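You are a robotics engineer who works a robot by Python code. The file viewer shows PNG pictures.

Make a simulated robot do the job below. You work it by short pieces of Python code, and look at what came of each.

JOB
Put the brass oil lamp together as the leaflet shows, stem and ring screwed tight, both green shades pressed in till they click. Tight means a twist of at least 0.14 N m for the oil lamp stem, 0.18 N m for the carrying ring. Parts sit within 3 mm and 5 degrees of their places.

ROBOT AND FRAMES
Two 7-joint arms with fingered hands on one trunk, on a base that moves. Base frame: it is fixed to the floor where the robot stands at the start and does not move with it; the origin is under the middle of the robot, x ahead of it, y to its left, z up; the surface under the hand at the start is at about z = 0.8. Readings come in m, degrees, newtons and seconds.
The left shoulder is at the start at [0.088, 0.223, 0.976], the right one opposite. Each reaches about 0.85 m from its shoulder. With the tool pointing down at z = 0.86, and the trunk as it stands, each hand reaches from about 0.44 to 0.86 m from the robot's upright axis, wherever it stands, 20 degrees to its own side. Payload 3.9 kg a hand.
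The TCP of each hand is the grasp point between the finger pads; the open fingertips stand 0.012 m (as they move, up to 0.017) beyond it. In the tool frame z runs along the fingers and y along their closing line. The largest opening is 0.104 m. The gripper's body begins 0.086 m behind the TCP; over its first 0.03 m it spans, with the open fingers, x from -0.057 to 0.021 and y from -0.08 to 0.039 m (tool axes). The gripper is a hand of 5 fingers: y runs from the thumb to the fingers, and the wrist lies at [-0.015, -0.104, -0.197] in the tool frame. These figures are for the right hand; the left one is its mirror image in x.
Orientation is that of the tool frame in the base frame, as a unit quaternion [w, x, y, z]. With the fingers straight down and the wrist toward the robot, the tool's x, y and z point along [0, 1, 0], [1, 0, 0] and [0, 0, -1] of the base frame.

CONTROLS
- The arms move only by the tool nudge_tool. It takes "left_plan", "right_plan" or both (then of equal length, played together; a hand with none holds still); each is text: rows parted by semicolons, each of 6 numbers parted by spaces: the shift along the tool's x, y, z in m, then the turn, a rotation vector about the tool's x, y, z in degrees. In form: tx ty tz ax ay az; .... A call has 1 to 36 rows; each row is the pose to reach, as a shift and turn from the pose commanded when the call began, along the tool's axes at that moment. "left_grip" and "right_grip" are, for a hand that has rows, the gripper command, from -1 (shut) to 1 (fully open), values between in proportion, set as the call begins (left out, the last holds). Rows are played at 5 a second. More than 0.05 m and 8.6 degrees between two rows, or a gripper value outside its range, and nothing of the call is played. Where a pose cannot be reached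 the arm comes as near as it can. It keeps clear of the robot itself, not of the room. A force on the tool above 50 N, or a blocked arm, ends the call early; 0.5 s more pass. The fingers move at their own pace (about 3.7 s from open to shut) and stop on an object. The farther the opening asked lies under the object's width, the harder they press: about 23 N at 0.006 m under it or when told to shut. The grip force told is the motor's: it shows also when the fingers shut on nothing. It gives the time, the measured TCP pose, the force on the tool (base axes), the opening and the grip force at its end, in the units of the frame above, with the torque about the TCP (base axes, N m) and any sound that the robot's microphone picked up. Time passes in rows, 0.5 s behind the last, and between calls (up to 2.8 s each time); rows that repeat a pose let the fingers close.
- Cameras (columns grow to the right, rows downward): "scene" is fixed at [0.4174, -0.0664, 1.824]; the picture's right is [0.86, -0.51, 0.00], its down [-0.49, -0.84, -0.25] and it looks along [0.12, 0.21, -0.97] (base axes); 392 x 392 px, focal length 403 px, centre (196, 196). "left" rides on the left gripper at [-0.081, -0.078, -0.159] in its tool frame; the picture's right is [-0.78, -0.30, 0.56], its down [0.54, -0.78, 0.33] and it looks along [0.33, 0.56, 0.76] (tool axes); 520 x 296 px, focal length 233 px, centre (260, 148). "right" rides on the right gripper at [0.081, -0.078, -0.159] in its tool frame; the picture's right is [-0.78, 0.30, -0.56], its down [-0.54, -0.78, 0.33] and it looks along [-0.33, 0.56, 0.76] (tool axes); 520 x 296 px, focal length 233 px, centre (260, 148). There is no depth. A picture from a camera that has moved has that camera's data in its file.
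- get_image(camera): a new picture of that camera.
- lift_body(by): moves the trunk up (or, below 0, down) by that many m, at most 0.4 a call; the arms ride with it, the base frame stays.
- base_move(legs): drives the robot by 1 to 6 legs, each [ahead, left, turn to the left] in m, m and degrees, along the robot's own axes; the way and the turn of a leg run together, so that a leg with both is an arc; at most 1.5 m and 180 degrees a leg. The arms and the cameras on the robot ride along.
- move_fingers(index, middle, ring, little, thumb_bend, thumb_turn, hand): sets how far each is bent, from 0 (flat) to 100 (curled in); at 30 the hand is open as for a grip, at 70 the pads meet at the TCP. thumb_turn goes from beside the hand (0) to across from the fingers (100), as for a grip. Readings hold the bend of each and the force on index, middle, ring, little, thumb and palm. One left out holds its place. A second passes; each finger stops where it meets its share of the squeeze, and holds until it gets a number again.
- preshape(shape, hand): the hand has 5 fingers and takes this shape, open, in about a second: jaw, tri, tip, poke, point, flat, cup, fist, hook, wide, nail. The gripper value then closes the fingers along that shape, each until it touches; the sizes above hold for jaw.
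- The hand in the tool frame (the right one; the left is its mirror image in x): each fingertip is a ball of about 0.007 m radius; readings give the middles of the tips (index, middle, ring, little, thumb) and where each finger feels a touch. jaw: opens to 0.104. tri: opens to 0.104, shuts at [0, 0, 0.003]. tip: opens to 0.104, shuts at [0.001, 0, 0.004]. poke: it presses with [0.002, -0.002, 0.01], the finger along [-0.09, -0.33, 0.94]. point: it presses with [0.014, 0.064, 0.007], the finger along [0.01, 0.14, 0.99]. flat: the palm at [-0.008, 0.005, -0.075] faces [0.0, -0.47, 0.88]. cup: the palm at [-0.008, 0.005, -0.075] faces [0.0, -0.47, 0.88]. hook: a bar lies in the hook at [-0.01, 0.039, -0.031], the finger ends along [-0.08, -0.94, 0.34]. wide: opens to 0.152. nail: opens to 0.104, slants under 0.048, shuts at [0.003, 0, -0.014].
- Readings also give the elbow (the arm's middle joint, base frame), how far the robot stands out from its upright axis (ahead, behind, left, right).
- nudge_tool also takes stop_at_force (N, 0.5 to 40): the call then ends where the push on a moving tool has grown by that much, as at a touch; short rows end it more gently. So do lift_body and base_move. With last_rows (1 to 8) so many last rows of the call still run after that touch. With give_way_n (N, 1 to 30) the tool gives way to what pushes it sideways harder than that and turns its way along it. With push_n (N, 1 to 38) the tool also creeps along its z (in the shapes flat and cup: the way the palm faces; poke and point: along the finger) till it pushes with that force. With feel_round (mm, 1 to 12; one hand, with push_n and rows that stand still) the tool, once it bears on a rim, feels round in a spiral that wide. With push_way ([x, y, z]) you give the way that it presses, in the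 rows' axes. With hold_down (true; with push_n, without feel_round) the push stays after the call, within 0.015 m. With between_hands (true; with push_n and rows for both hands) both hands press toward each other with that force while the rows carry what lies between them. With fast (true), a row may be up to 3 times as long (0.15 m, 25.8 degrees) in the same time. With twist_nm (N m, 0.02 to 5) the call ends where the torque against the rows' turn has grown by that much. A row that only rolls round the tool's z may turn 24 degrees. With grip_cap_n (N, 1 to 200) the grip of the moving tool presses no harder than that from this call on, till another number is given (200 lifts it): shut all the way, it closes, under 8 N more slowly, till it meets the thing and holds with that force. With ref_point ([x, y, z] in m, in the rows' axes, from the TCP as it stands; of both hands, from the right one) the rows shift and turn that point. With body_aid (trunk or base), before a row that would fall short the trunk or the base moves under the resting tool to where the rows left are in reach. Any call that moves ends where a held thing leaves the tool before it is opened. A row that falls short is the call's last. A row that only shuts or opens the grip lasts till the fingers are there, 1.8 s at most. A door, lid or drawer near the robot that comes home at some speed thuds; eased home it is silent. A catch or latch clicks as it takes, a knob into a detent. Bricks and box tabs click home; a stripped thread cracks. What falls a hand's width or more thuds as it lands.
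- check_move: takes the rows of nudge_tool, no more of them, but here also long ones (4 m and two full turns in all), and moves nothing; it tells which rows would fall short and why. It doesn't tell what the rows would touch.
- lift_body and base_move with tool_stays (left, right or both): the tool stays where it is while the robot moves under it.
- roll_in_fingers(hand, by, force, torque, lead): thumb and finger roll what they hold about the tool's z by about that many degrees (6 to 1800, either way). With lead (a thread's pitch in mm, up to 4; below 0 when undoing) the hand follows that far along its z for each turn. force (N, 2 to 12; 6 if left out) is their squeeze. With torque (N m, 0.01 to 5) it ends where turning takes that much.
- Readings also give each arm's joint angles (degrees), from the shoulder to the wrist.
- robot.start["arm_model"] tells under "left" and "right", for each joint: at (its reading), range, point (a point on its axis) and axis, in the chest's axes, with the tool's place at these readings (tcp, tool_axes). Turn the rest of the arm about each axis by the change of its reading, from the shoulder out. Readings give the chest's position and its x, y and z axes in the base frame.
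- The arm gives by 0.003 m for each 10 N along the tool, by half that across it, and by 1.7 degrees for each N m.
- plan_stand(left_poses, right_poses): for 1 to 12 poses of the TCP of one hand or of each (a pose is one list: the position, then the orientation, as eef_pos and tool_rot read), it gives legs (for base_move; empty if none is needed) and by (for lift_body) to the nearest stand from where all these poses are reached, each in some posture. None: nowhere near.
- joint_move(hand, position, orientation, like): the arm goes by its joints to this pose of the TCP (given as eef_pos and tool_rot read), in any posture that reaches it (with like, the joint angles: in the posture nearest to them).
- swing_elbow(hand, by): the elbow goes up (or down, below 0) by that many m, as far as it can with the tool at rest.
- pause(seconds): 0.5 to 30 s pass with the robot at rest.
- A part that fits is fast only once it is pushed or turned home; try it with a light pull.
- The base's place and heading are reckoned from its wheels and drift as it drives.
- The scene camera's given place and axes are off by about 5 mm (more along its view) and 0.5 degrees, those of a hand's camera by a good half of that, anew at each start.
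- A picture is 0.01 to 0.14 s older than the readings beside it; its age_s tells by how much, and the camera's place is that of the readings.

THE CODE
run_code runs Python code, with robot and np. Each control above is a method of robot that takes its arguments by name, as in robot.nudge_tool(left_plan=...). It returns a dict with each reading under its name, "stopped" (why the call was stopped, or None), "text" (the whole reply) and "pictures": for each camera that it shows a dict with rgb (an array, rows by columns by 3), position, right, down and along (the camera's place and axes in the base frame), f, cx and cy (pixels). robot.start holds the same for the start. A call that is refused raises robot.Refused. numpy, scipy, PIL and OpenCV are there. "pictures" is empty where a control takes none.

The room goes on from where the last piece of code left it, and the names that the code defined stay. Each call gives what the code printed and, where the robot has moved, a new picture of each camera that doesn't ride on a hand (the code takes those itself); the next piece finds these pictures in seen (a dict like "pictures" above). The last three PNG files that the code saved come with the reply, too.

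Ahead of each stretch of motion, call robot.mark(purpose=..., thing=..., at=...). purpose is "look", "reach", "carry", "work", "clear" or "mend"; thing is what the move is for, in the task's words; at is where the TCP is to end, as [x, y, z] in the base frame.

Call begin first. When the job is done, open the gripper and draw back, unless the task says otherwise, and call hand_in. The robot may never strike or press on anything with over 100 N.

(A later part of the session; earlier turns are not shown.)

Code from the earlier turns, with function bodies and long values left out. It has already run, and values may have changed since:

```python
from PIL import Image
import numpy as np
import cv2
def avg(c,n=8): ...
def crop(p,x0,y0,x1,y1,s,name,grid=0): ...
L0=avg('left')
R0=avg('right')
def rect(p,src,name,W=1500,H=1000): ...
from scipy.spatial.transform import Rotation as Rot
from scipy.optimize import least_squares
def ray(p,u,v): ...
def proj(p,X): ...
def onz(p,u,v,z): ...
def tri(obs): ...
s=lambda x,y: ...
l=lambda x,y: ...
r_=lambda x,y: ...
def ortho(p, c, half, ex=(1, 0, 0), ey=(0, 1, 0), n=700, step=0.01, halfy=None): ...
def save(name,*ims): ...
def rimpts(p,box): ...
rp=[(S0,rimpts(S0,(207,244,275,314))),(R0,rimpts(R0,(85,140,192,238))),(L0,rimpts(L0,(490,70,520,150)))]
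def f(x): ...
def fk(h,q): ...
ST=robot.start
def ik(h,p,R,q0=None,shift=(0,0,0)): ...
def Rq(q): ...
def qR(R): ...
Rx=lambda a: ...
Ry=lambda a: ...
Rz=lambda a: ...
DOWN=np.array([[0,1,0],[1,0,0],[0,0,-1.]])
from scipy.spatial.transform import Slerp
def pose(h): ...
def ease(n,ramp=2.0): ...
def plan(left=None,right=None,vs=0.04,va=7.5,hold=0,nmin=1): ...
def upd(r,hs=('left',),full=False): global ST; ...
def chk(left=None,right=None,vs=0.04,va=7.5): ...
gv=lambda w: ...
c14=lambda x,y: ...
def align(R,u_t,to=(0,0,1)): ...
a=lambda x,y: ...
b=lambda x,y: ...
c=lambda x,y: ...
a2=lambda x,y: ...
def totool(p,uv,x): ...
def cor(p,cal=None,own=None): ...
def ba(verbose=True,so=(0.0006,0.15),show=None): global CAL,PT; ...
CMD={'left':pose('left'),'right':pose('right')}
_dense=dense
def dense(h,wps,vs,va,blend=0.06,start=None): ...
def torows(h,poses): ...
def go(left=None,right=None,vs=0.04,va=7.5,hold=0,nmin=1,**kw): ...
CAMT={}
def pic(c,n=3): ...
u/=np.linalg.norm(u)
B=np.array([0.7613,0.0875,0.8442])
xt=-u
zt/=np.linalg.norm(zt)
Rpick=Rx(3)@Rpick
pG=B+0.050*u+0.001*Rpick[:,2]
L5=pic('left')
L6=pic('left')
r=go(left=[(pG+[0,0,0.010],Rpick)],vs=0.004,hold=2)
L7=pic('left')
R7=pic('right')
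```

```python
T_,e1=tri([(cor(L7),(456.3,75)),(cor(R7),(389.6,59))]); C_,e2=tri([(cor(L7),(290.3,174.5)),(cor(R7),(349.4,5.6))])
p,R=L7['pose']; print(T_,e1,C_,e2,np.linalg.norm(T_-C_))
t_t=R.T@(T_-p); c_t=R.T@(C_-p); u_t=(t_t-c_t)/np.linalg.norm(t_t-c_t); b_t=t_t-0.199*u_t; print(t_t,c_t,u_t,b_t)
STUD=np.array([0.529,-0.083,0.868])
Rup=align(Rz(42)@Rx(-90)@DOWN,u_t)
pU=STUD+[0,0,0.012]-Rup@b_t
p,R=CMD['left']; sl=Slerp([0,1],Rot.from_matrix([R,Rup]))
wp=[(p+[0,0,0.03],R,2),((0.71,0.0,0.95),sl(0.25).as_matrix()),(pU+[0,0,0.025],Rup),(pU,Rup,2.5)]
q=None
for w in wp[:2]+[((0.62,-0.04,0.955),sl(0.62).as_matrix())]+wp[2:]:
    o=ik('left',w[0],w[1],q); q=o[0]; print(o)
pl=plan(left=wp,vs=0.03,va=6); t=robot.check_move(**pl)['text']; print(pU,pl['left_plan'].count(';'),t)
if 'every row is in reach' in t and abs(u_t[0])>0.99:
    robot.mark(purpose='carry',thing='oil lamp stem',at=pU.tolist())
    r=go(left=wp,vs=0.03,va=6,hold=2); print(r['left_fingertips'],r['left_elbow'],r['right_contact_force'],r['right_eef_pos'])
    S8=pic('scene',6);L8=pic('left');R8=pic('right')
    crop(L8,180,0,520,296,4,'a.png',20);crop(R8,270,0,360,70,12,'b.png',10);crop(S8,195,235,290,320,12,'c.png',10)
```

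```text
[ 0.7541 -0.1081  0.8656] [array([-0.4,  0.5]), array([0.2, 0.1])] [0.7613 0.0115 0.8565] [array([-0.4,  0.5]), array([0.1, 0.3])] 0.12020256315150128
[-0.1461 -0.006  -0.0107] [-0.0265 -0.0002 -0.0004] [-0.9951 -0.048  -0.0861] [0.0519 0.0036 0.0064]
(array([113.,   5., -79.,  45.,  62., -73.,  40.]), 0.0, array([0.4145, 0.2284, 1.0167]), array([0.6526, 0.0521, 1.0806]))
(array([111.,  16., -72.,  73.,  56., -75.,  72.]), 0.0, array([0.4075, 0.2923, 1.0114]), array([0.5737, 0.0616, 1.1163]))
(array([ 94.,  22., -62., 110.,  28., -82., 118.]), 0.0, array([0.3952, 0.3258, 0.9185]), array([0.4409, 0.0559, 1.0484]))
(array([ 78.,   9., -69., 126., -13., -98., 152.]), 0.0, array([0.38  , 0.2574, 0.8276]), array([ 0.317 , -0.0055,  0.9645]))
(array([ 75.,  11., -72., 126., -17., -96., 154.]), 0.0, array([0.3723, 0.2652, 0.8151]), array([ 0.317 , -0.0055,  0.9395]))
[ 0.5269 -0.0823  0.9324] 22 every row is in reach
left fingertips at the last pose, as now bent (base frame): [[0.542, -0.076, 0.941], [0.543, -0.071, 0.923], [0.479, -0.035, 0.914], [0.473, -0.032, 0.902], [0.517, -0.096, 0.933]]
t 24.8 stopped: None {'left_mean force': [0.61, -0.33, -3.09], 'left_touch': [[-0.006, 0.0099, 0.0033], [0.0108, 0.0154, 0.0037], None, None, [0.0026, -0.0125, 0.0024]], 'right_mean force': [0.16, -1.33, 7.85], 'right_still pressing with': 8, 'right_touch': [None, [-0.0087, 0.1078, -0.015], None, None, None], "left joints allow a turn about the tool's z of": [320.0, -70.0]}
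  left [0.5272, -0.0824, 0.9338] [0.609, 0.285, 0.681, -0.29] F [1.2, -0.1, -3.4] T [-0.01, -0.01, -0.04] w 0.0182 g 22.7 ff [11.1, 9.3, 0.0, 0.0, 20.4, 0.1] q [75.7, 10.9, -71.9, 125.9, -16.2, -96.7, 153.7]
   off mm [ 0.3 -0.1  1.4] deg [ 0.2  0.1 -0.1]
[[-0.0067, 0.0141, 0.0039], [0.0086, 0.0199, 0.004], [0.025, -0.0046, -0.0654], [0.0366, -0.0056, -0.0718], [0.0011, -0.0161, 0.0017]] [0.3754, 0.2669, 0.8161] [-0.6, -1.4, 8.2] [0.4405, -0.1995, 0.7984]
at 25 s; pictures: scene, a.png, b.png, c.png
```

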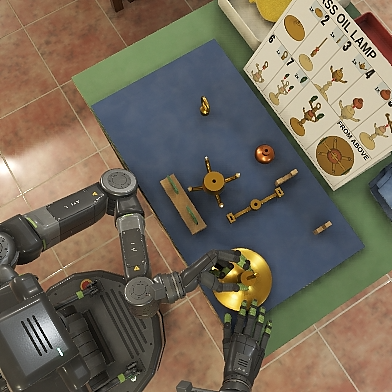

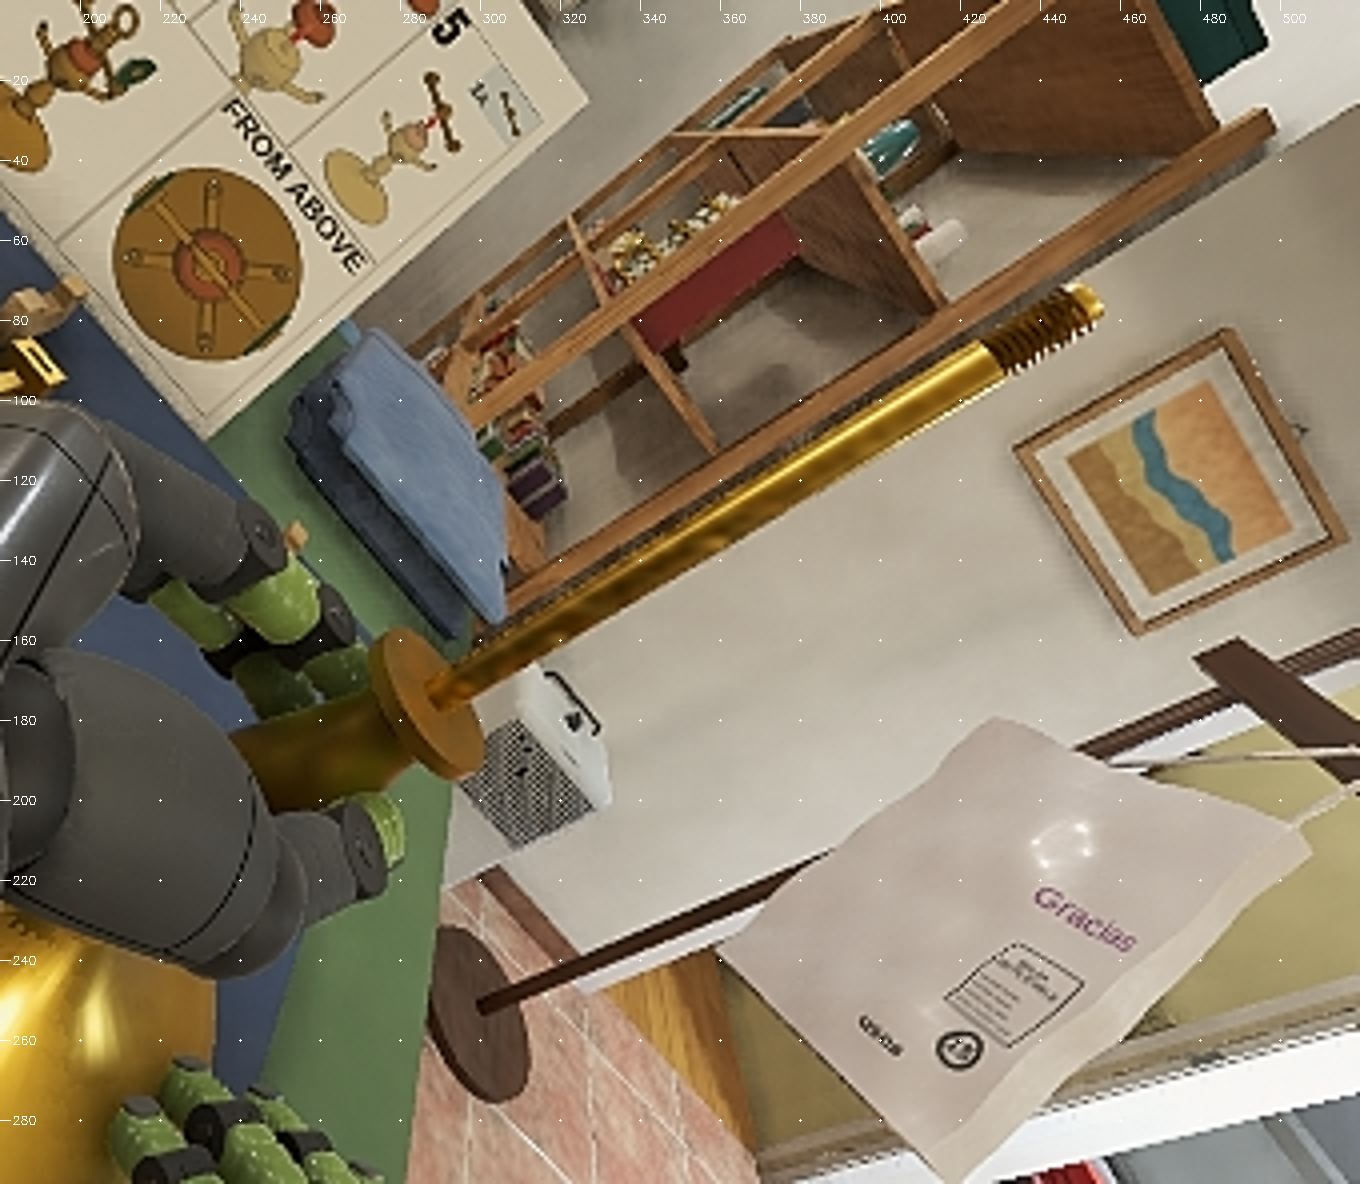

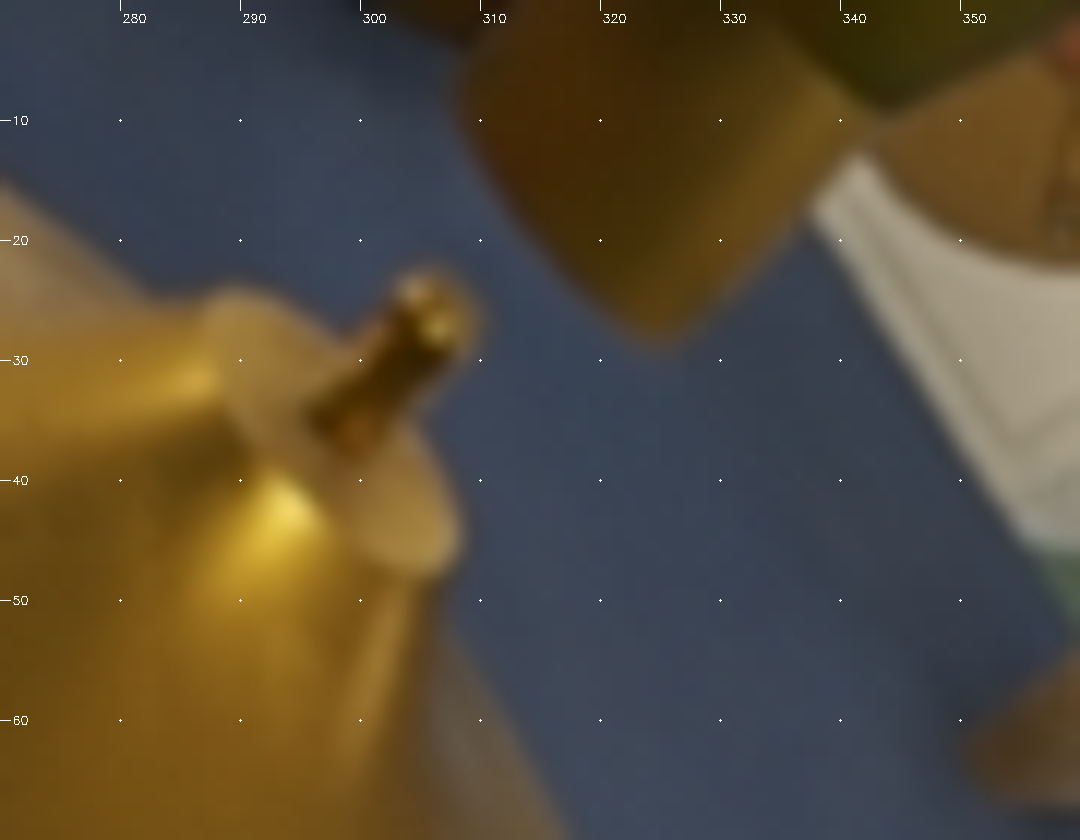

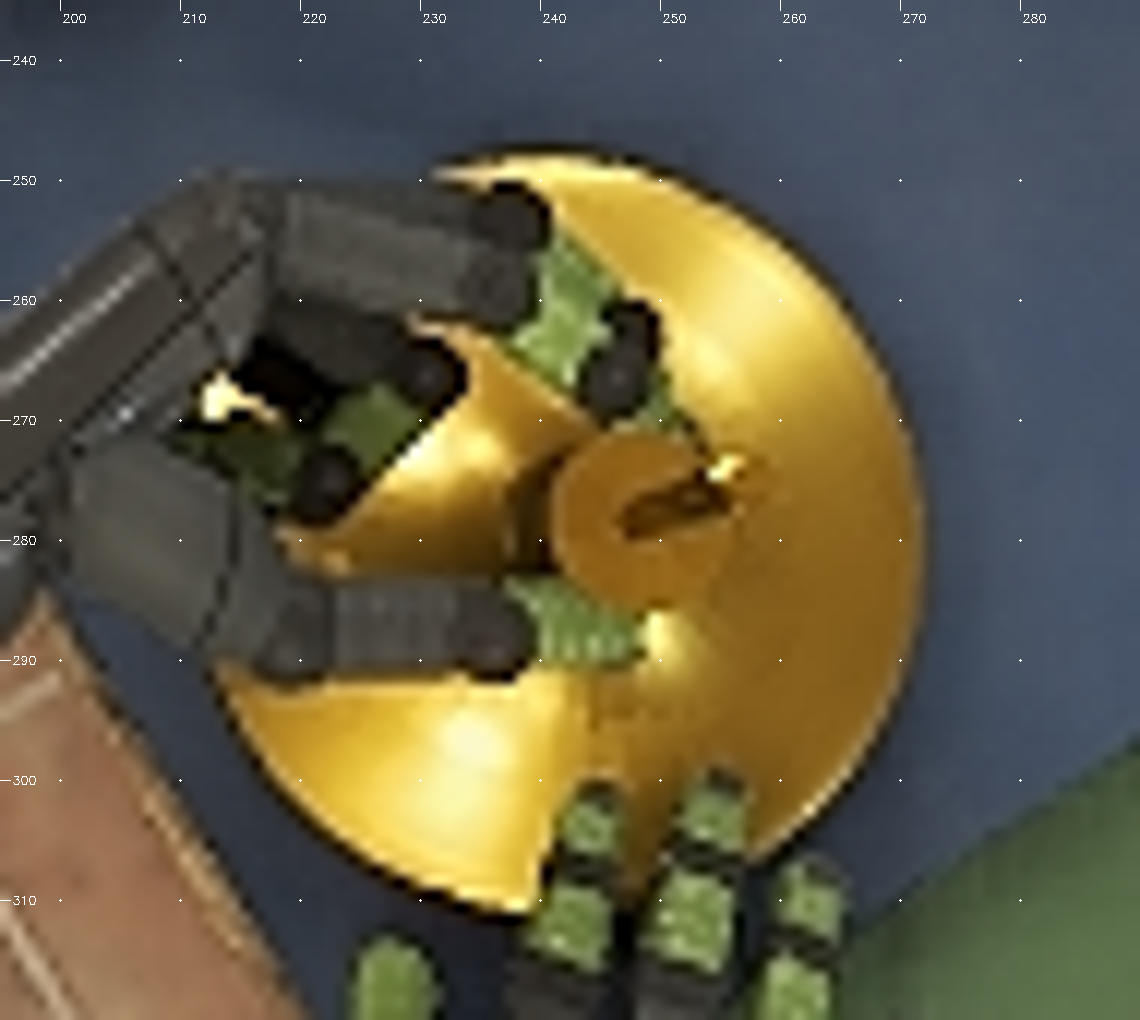

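```python
T_,e1=tri([(cor(L8),(453.3,74)),(cor(S8),(255.8,274.8))]); C_,e2=tri([(cor(L8),(289.5,174.3)),(cor(S8),(248.3,278.3))])
u=(T_-C_)/np.linalg.norm(T_-C_); B=C_-0.08*u
print(T_,e1,C_,e2,np.linalg.norm(T_-C_),u,B)
def side(p,c,half,halfy,n=700,step=0.01,line=True):
    c=np.array(c,float); d=c-p['position']; d[2]=0; d/=np.linalg.norm(d); ex=np.array([d[1],-d[0],0])
    im=ortho(p,c,half,ex=ex,ey=(0,0,1),n=n,halfy=halfy,step=step)
    if line: im[::3,n//2]=(0,255,255)
    print('ex',ex,'mm/px',2000*half/n)
    return im
save('a.png',side(R8,STUD,0.035,0.04),side(L8,STUD-[0,0,0.01],0.035,0.04))
save('b.png',side(L8,STUD+[0,0,0.07],0.1,0.16,n=800))
for nm,pp in (('S0',rp[0]),('R0',rp[1]),('L0',rp[2])):
  for z in (0.818,0.821):
    def f(x): return [np.linalg.norm(onz(cor(pp[0]),u_,v_,z)[:2]-x[:2])-x[2] for u_,v_ in pp[1]]
    print(nm,z,least_squares(f,[0.53,-0.083,0.076]).x)
```

```text
[ 0.5283 -0.0831  1.0787] [array([1.8, 2.4]), array([-0.2, -0.9])] [ 0.5288 -0.0842  0.9599] [array([1.3, 2.2]), array([-0.2, -0.9])] 0.11881141016566235 [-0.0038  0.0089  1.    ] [ 0.5291 -0.0849  0.8799]
ex [ 0.4739 -0.8806  0.    ] mm/px 0.1
ex [-0.3764 -0.9265  0.    ] mm/px 0.1
ex [-0.3764 -0.9265  0.    ] mm/px 0.25
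S0 0.818 [ 0.5299 -0.0822  0.0756]
S0 0.821 [ 0.5295 -0.0822  0.0754]
R0 0.818 [ 0.5304 -0.0818  0.0758]
R0 0.821 [ 0.5296 -0.0817  0.0753]
L0 0.818 [ 0.5303 -0.0834  0.0753]
L0 0.821 [ 0.5297 -0.0817  0.0748]
at 25 s; pictures: a.png, b.png
```

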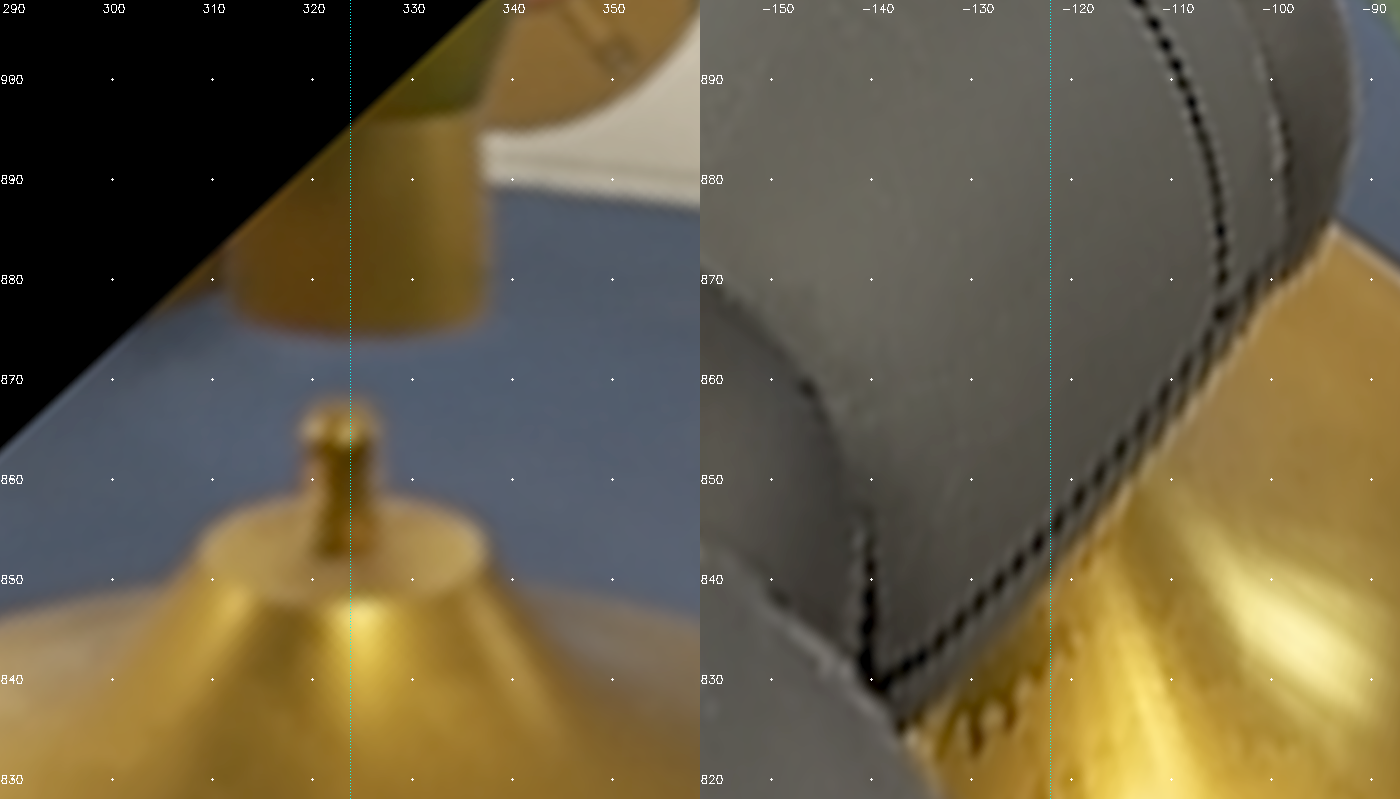

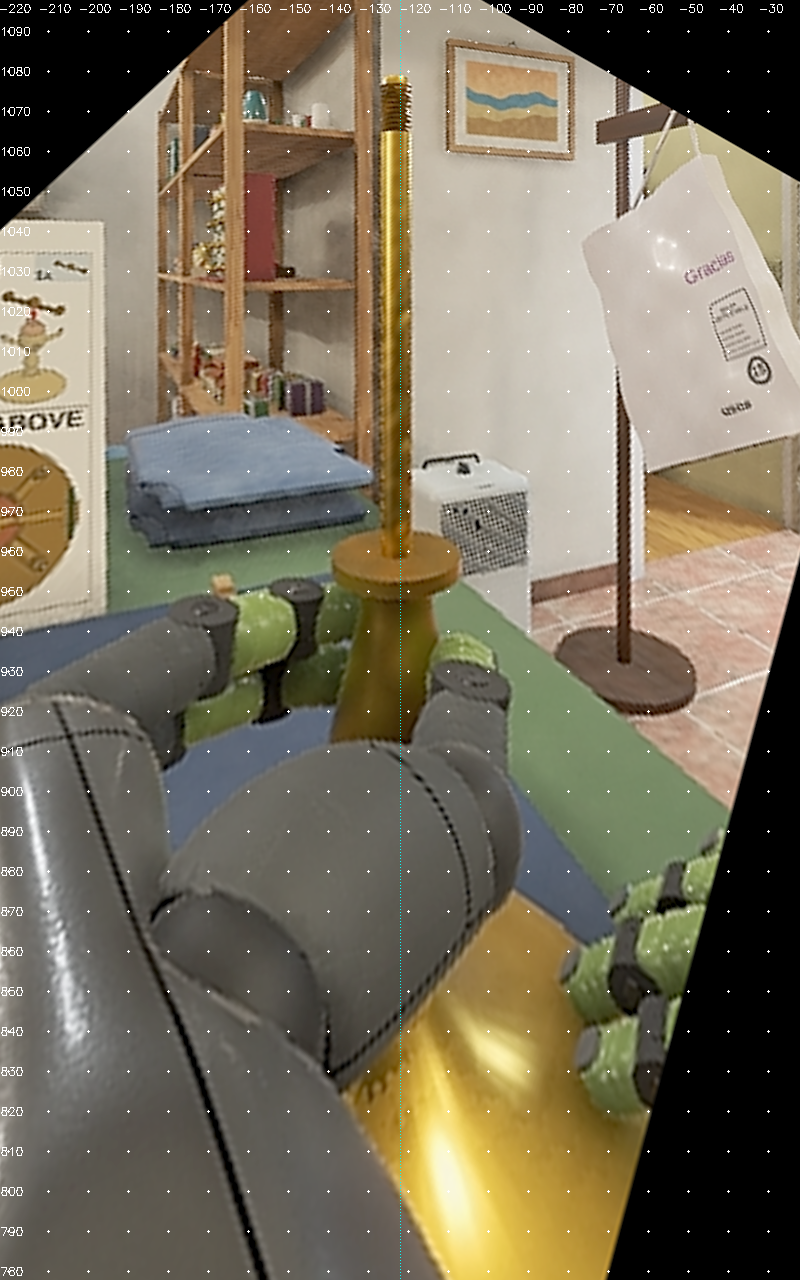

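```python
def circ(c,r,n=72): a=np.linspace(0,2*np.pi,n,endpoint=False); return np.array(c)+r*np.stack([np.cos(a),np.sin(a),0*a],1)
def over(p,box,s,sets,name=None,g=0.75):
    x0,y0,x1,y1=box
    im=np.array(Image.fromarray(p['rgb']).crop(box).resize(((x1-x0)*s,(y1-y0)*s),Image.BICUBIC))
    im=np.clip(255*(im/255.)**g,0,255).astype(np.uint8)
    cols=[(0,255,255),(255,0,255),(255,255,255),(255,0,0),(0,255,0)]
    for i,X in enumerate(sets):
        for uv in proj(cor(p),np.atleast_2d(X)): cv2.circle(im,(int((uv[0]-x0)*s),int((uv[1]-y0)*s)),2,cols[i%5],-1)
    if name: Image.fromarray(im).save(name)
    return im
F0=np.array([0.5297,-0.0822,0])
over(L8,(130,190,250,296),11,[circ(F0+[0,0,0.8195],0.0755,200),circ(F0+[0,0,0.853],0.0145)],'a.png')
over(L8,(170,60,270,150),10,[[PT[k] for k in ('slotF','leafR','vb3','vb4','vb1','bar')]],'b.png')
over(S8,(225,255,275,300),22,[circ(F0+[0,0,0.8195],0.0755,200),circ(F0+[0,0,0.96],0.016),circ(F0+[0,0,1.078],0.004,20)],'c.png')
```

```text
at 25 s; pictures: a.png, b.png, c.png
```

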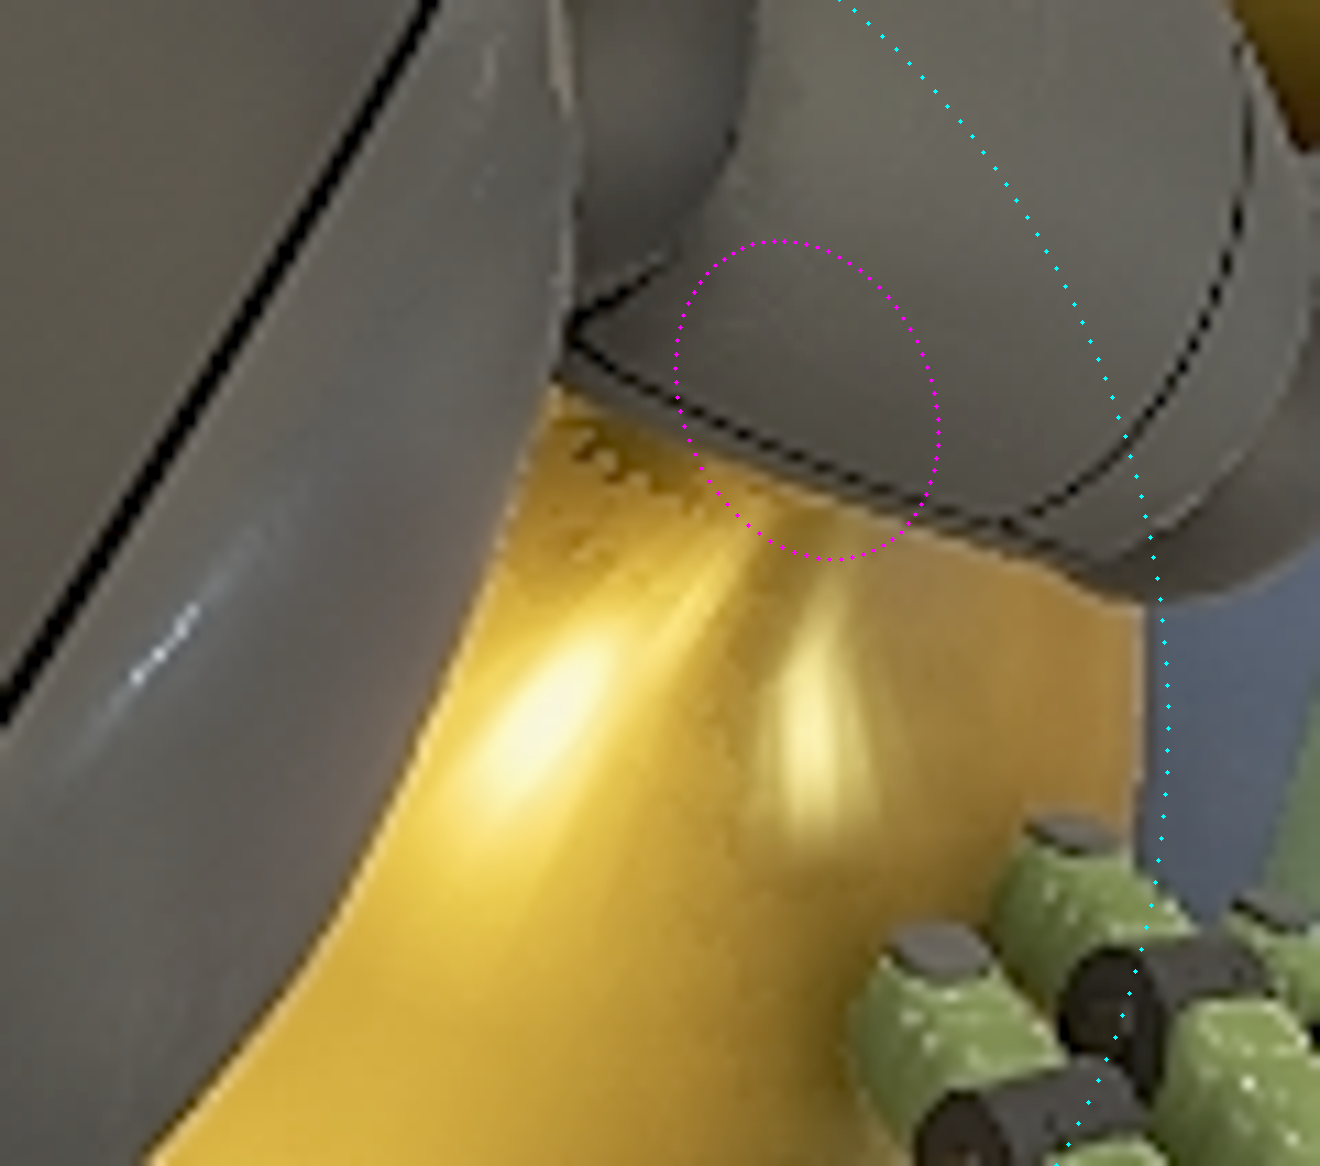

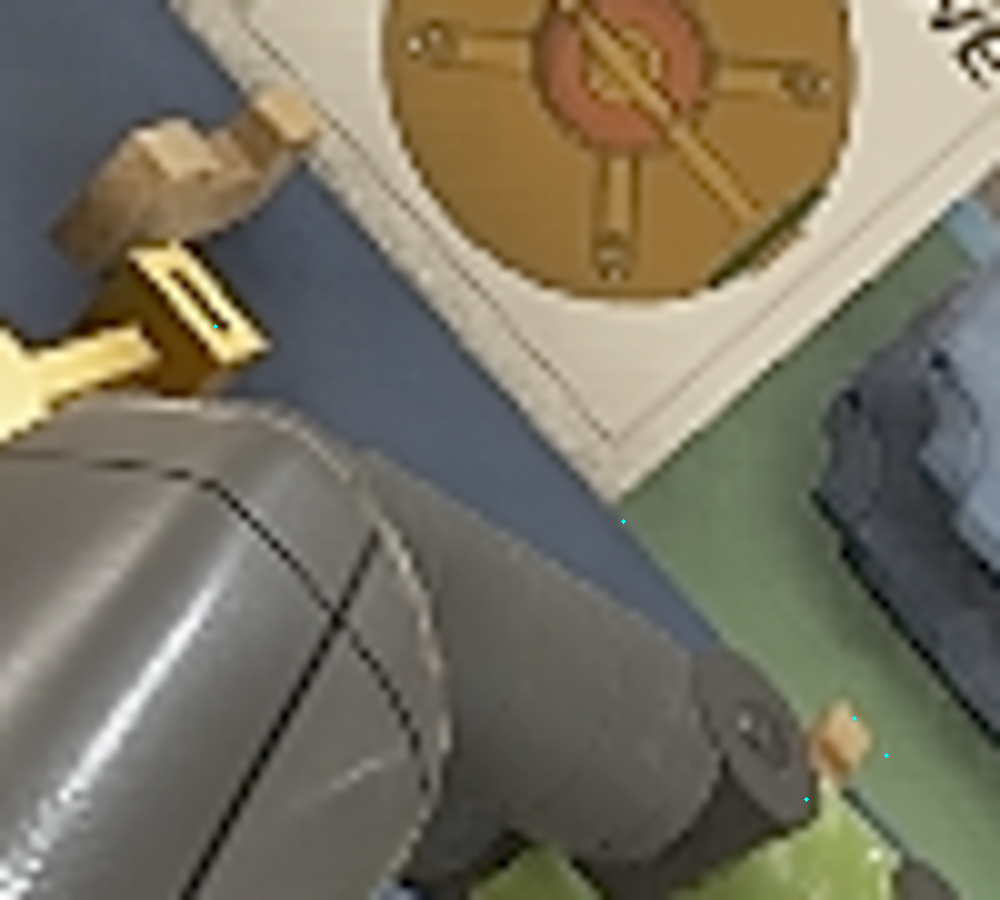

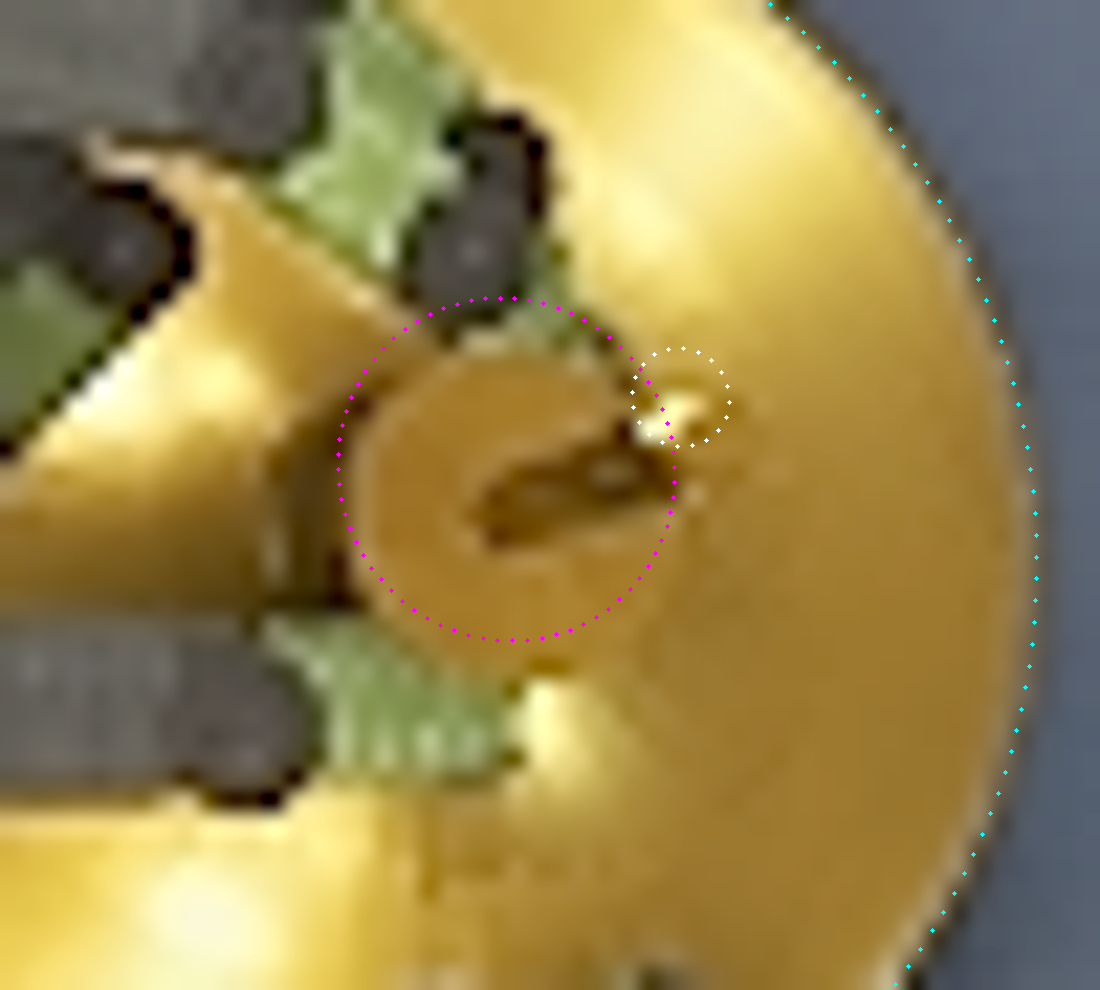

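```python
p,R=CMD['left']; p=p+[0.0018,0.0029,-0.009]
robot.mark(purpose='carry',thing='oil lamp stem',at=p.tolist())
r=go(left=[(p,R)],vs=0.01,hold=3)
S9=pic('scene',6);L9=pic('left');R9=pic('right')
STUD=np.array([0.5297,-0.0822,0.8665])
save('a.png',side(R9,STUD,0.035,0.04),side(L9,STUD-[0,0,0.01],0.035,0.04))
over(S9,(225,255,275,300),22,[circ(F0+[0,0,0.8195],0.0755,200),circ(F0+[0,0,0.950],0.016),circ(F0+[0,0,1.068],0.004,20)],'c.png')
```

```text
t 25.9 stopped: None {'left_mean force': [0.2, 0.73, -3.12], 'left_touch': [[-0.0059, 0.0104, 0.0028], [0.0113, 0.0155, 0.0044], None, None, [0.0022, -0.0128, 0.003]], 'right_mean force': [0.48, -1.19, 7.83], 'right_still pressing with': 8, 'right_touch': [None, [-0.0102, 0.1069, -0.0148], None, None, None], "left joints allow a turn about the tool's z of": [320.0, -80.0]}
  left [0.5285, -0.0798, 0.9235] [0.609, 0.286, 0.681, -0.29] F [0.4, -1.2, -3.2] T [0.01, -0.01, 0.0] w 0.0182 g 23.2 ff [11.0, 9.2, 0.0, 0.1, 20.4, 0.0] q [74.5, 11.9, -72.5, 125.9, -17.2, -95.6, 154.3]
   off mm [-0.2 -0.4  0.1] deg [ 0.2  0.1 -0.1]
ex [ 0.4752 -0.8799  0.    ] mm/px 0.1
ex [-0.3904 -0.9207  0.    ] mm/px 0.1
at 26 s; pictures: scene, a.png, c.png
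```

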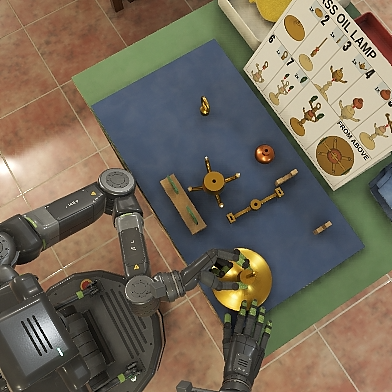

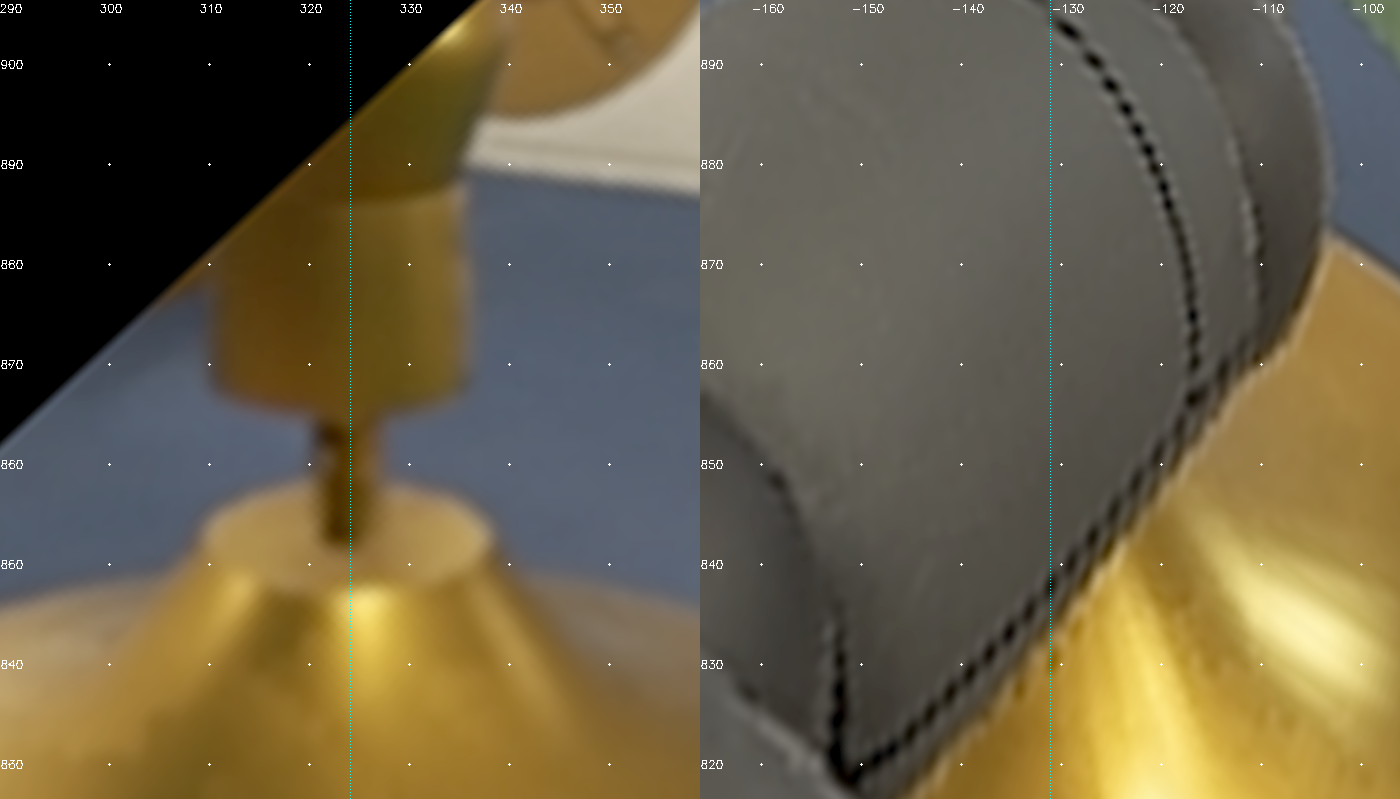

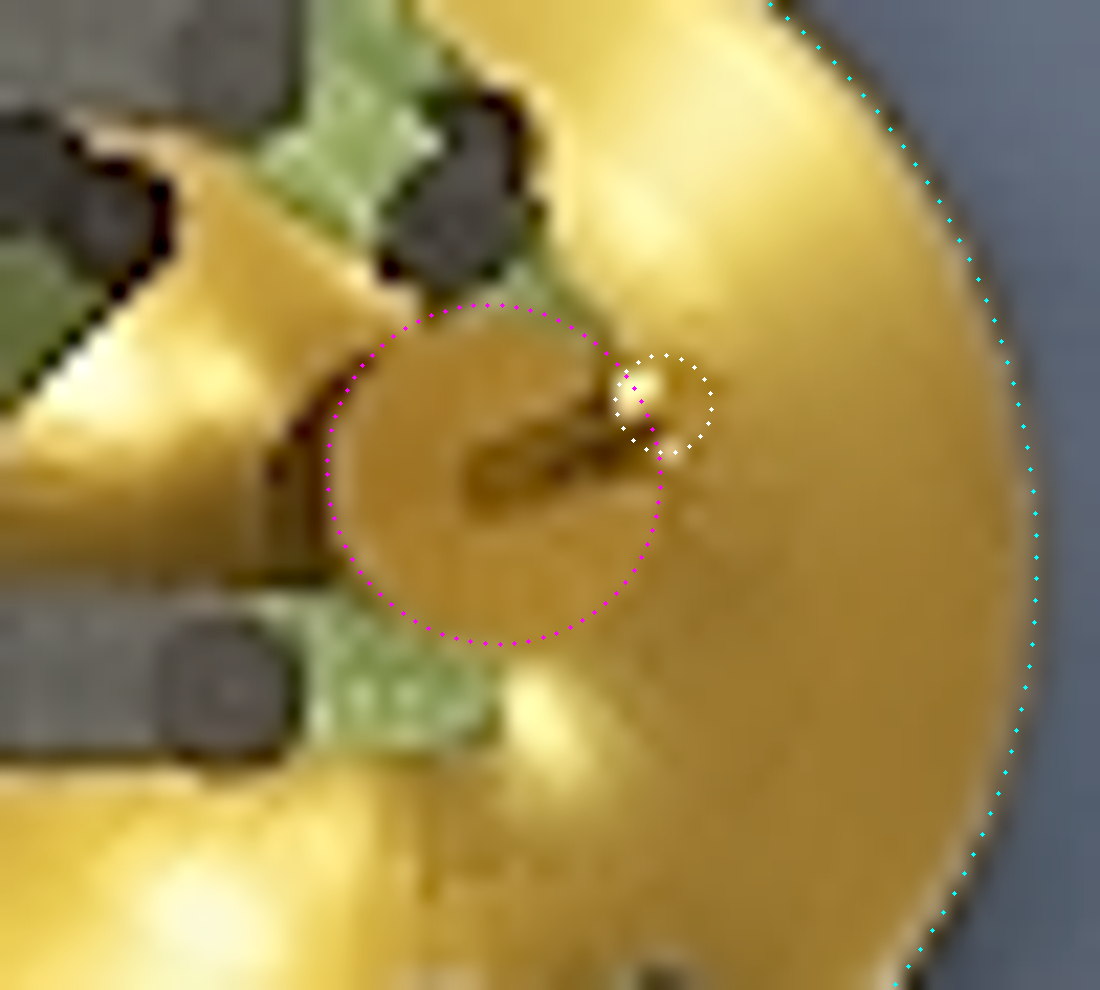

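```python
p,R=CMD['left']; p1=p+[0.0006,-0.0001,-0.002]
robot.mark(purpose='carry',thing='oil lamp stem',at=(p1-[0,0,0.008]).tolist())
r=go(left=[(p1,R),(p1-[0,0,0.013],R)],vs=0.002,stop_at_force=5)
L10=pic('left');R10=pic('right')
save('a.png',side(R10,STUD,0.035,0.04))
save('b.png',side(L10,STUD+[0,0,0.07],0.06,0.16,n=400))
```

```text
t 28.6 stopped: stopped in row 10 (left hand): the force on the tool changed by as much as was asked; the commanded pose now lies on the row's line, as far along as the tool got {'left_touch': [[-0.006, 0.0101, 0.0029], [0.0105, 0.015, 0.0042], None, None, [0.0013, -0.0119, 0.003]], 'right_still pressing with': 8, 'right_touch': [None, [-0.0102, 0.1074, -0.0154], None, None, None], "left joints allow a turn about the tool's z of": [310.0, -80.0], 'stopped in row 10 (left hand)': "the force on the tool changed by as much as was asked; the commanded pose now lies on the row's line, as far along as the tool got"}
  left [0.5295, -0.0785, 0.9103] [0.609, 0.286, 0.681, -0.289] F [1.3, 0.9, 1.1] T [-0.01, -0.01, 0.01] w 0.0182 g 23.2 ff [12.2, 10.4, 0.0, 0.0, 20.3, 0.1] q [70.4, 11.8, -71.3, 125.3, -20.4, -93.0, 152.5]
   off mm [0.2 1.  1.9] deg [ 0.3  0.1 -0.1]
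ex [ 0.4745 -0.8802  0.    ] mm/px 0.1
ex [-0.3963 -0.9181  0.    ] mm/px 0.3
at 29 s; pictures: scene, a.png, b.png
```

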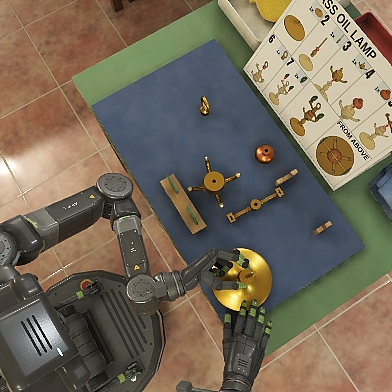

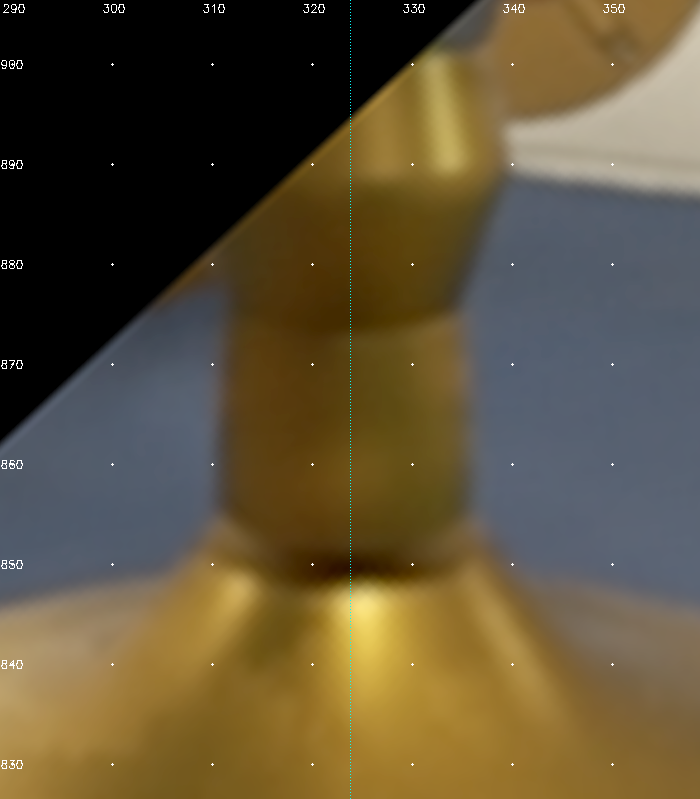

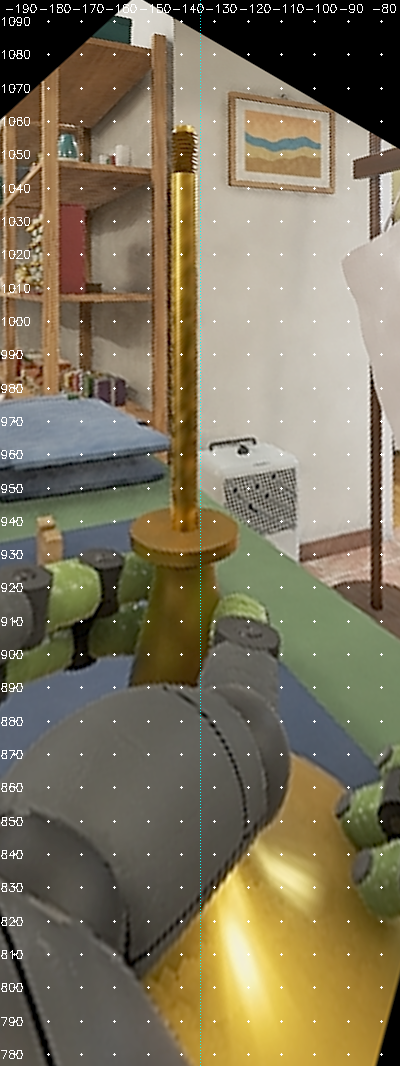

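```python
p,R=pose('left'); CMD['left']=(p-[0,0,0.0005],R)
ax=p+R@(c_t-0.026*u_t)
def about(p,R,ax,deg,dz=0): 
    Q=Rz(deg); return (ax+Q@(p-ax)+[0,0,dz],Q@R)
wp=[about(CMD['left'][0],R,ax,-35,-0.0002)]
robot.mark(purpose='work',thing='oil lamp stem',at=wp[0][0].tolist())
r=go(left=wp,va=7,twist_nm=0.12,hold=1)
q=ST['left_joint angles']
for z in (1.036,1.12):
  for yaw in (0,-30,-50,-70,-90):
    print(z,yaw,ik('left',(0.53,-0.082,z),Rz(yaw)@DOWN,[120,20,-60,80,70,-100,60])[:3])
L10=pic('left');R10=pic('right')
save('a.png',side(R10,STUD,0.035,0.04))
save('b.png',side(L10,STUD+[0,0,0.07],0.06,0.16,n=400))
```

```text
t 30.8 stopped: None {'left_touch': [[-0.0071, 0.0104, 0.002], [0.0099, 0.0149, 0.0038], None, None, [0.0018, -0.0118, 0.0023]], 'right_still pressing with': 8, 'right_touch': [None, [-0.0095, 0.1082, -0.0157], None, None, None], "left joints allow a turn about the tool's z of": [360.0, -150.0]}
  left [0.5304, -0.078, 0.91] [0.497, 0.476, 0.562, -0.459] F [0.5, -1.2, -3.1] T [0.05, 0.07, -0.01] w 0.0182 g 22.8 ff [10.7, 9.7, 0.1, 0.0, 20.9, 0.1] q [73.4, 33.3, -65.1, 122.5, 11.5, -41.1, 143.0]
   off mm [ 0.1 -0.6  0.4] deg [-0.4 -0.2  0.2]
1.036 0 (array([ 126.,   -0.,  -67.,   78.,   68., -108.,   71.]), 0.0, array([0.3908, 0.2013, 1.0967]))
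1.036 -30 (array([122.,   6., -61.,  82.,  74., -96.,  44.]), 0.0, array([0.3996, 0.2357, 1.0725]))
1.036 -50 (array([118.,   7., -57.,  79.,  80., -92.,  22.]), 0.0, array([0.4046, 0.2416, 1.0537]))
1.036 -70 (array([115.,   5., -51.,  72.,  87., -93.,  -0.]), 0.0, array([0.4085, 0.2309, 1.0385]))
1.036 -90 (array([114.,   0., -46.,  61.,  92., -99., -23.]), 0.0, array([0.4091, 0.2063, 1.0343]))
1.12 0 (array([ 136.,   -5.,  -63.,   62.,   70., -110.,   62.]), 0.0, array([0.3625, 0.1756, 1.1468]))
1.12 -30 (array([ 131.,    1.,  -57.,   66.,   77., -100.,   36.]), 0.0, array([0.3781, 0.2072, 1.1251]))
1.12 -50 (array([128.,   1., -52.,  63.,  83., -98.,  16.]), 0.0, array([0.3854, 0.2104, 1.1102]))
1.12 -70 (array([126.,  -1., -47.,  54.,  89., -99.,  -6.]), 0.0, array([0.3883, 0.1977, 1.102 ]))
1.12 -90 (array([ 128.,   -7.,  -42.,   40.,   93., -105.,  -30.]), 0.0, array([0.382 , 0.1701, 1.1087]))
ex [ 0.4758 -0.8796  0.    ] mm/px 0.1
ex [-0.8495 -0.5276  0.    ] mm/px 0.3
at 31 s; pictures: scene, a.png, b.png
```

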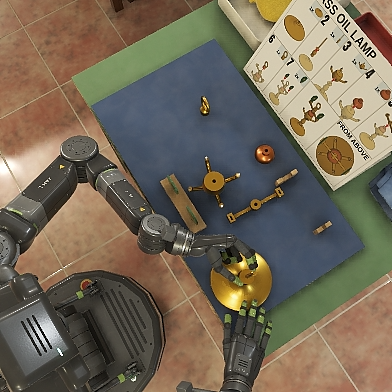

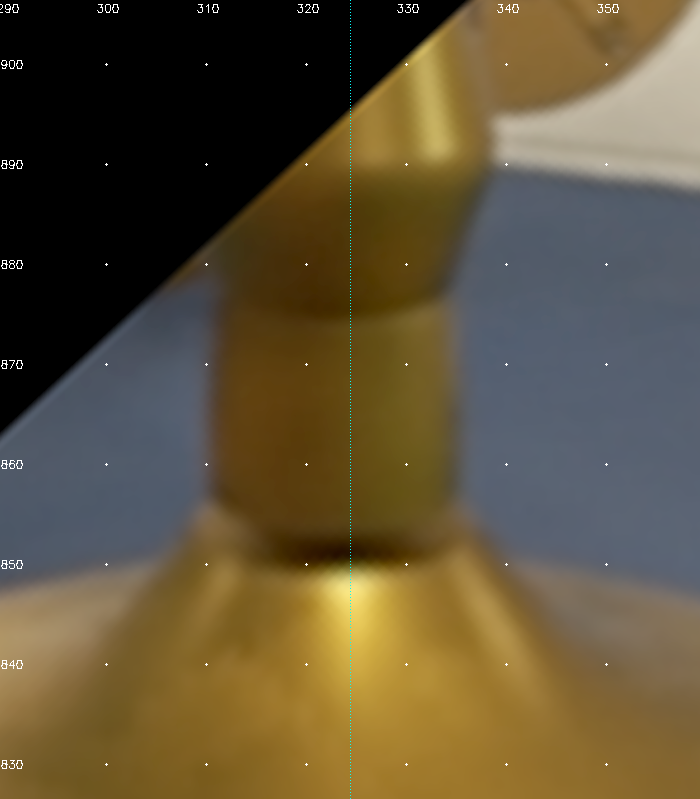

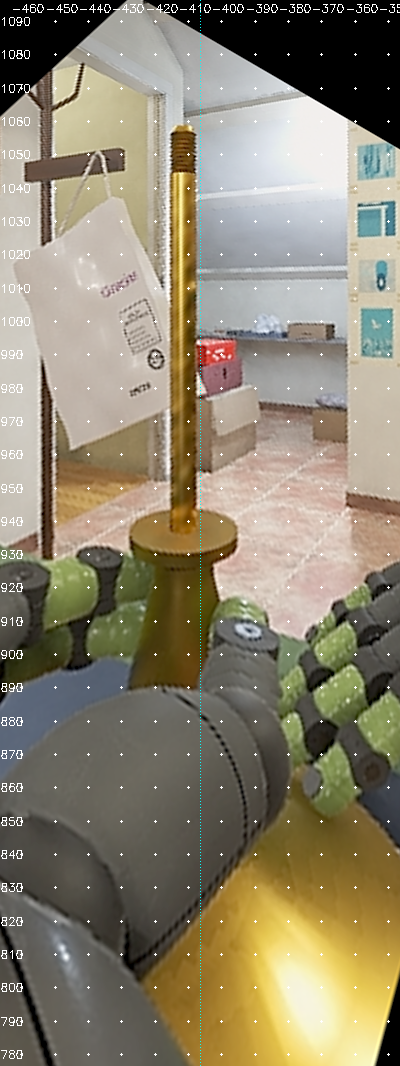

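```python
p,R=CMD['left']; zb=R[:,2].copy(); zb[2]=0; zb/=np.linalg.norm(zb)
Rtop=Rz(-30)@DOWN; sl=Slerp([0,1],Rot.from_matrix([R,Rtop]))
pT=np.array([0.532,-0.080,1.078])
wp=[(p,R,2),(p-0.035*zb+[0,0,0.005],R,2),(np.r_[(p-0.045*zb)[:2],1.07],sl(0.9).as_matrix()),(pT,Rtop,2)]
pl=plan(left=wp); t=robot.check_move(**pl)['text']; print(t)
if 'every row is in reach' in t:
    robot.mark(purpose='reach',thing='oil lamp stem',at=pT.tolist())
    r=go(left=wp,left_grip=gv(0.05))
    r=upd(robot.preshape(shape='tip',hand='left')); print(r['left_fingertips'])
    S11=pic('scene',6);L11=pic('left');R11=pic('right')
    crop(L11,180,0,520,296,4,'a.png',20)
    over(L11,(240,150,340,250),10,[circ(F0+[0,0,0.935],0.016),circ(F0+[0,0,1.054],0.003,12)],'b.png')
```

```text
every row is in reach
left fingertips at the last pose, as now bent (base frame): [[0.539, -0.094, 1.076], [0.553, -0.081, 1.076], [0.541, -0.056, 1.144], [0.546, -0.044, 1.149], [0.519, -0.071, 1.076]]
t 37.1 stopped: None {'right_still pressing with': 8, 'right_touch': [[0.0127, 0.0971, -0.0185], [-0.0086, 0.1071, -0.017], None, None, None], "left joints allow a turn about the tool's z of": [90.0, -70.0]}
  left [0.5327, -0.0802, 1.0788] [0.003, 0.866, 0.501, -0.003] F [-0.2, -0.5, 0.2] T [0.01, 0.01, -0.01] w 0.0497 g 0.0 ff [0.0, 0.0, 0.0, 0.0, 0.0, 0.1] q [142.0, 8.9, -84.0, 74.5, 98.3, -80.6, 41.2]
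   off mm [ 0.7 -0.2  0.8] deg [-0.5  0.1  0.1]
t 38.0 stopped: None {'right_still pressing with': 8, 'right_touch': [[0.0137, 0.0971, -0.0186], [-0.0101, 0.1089, -0.0162], None, None, None]}
  left [0.5327, -0.0801, 1.0788] [0.003, 0.866, 0.501, -0.003] F [-0.8, 0.7, -0.8] T [-0.04, 0.03, -0.02] w 0.0934 g 0.0 ff [0.0, 0.1, 0.1, 0.1, 0.0, 0.1] q [142.0, 8.9, -84.0, 74.5, 98.3, -80.6, 41.2]
[[0.0003, 0.0565, 0.0034], [0.0095, -0.0037, -0.0421], [0.0249, -0.0067, -0.0548], [0.0359, -0.0087, -0.0622], [-0.0006, -0.0596, 0.001]]
at 39 s; pictures: scene, a.png, b.png
```

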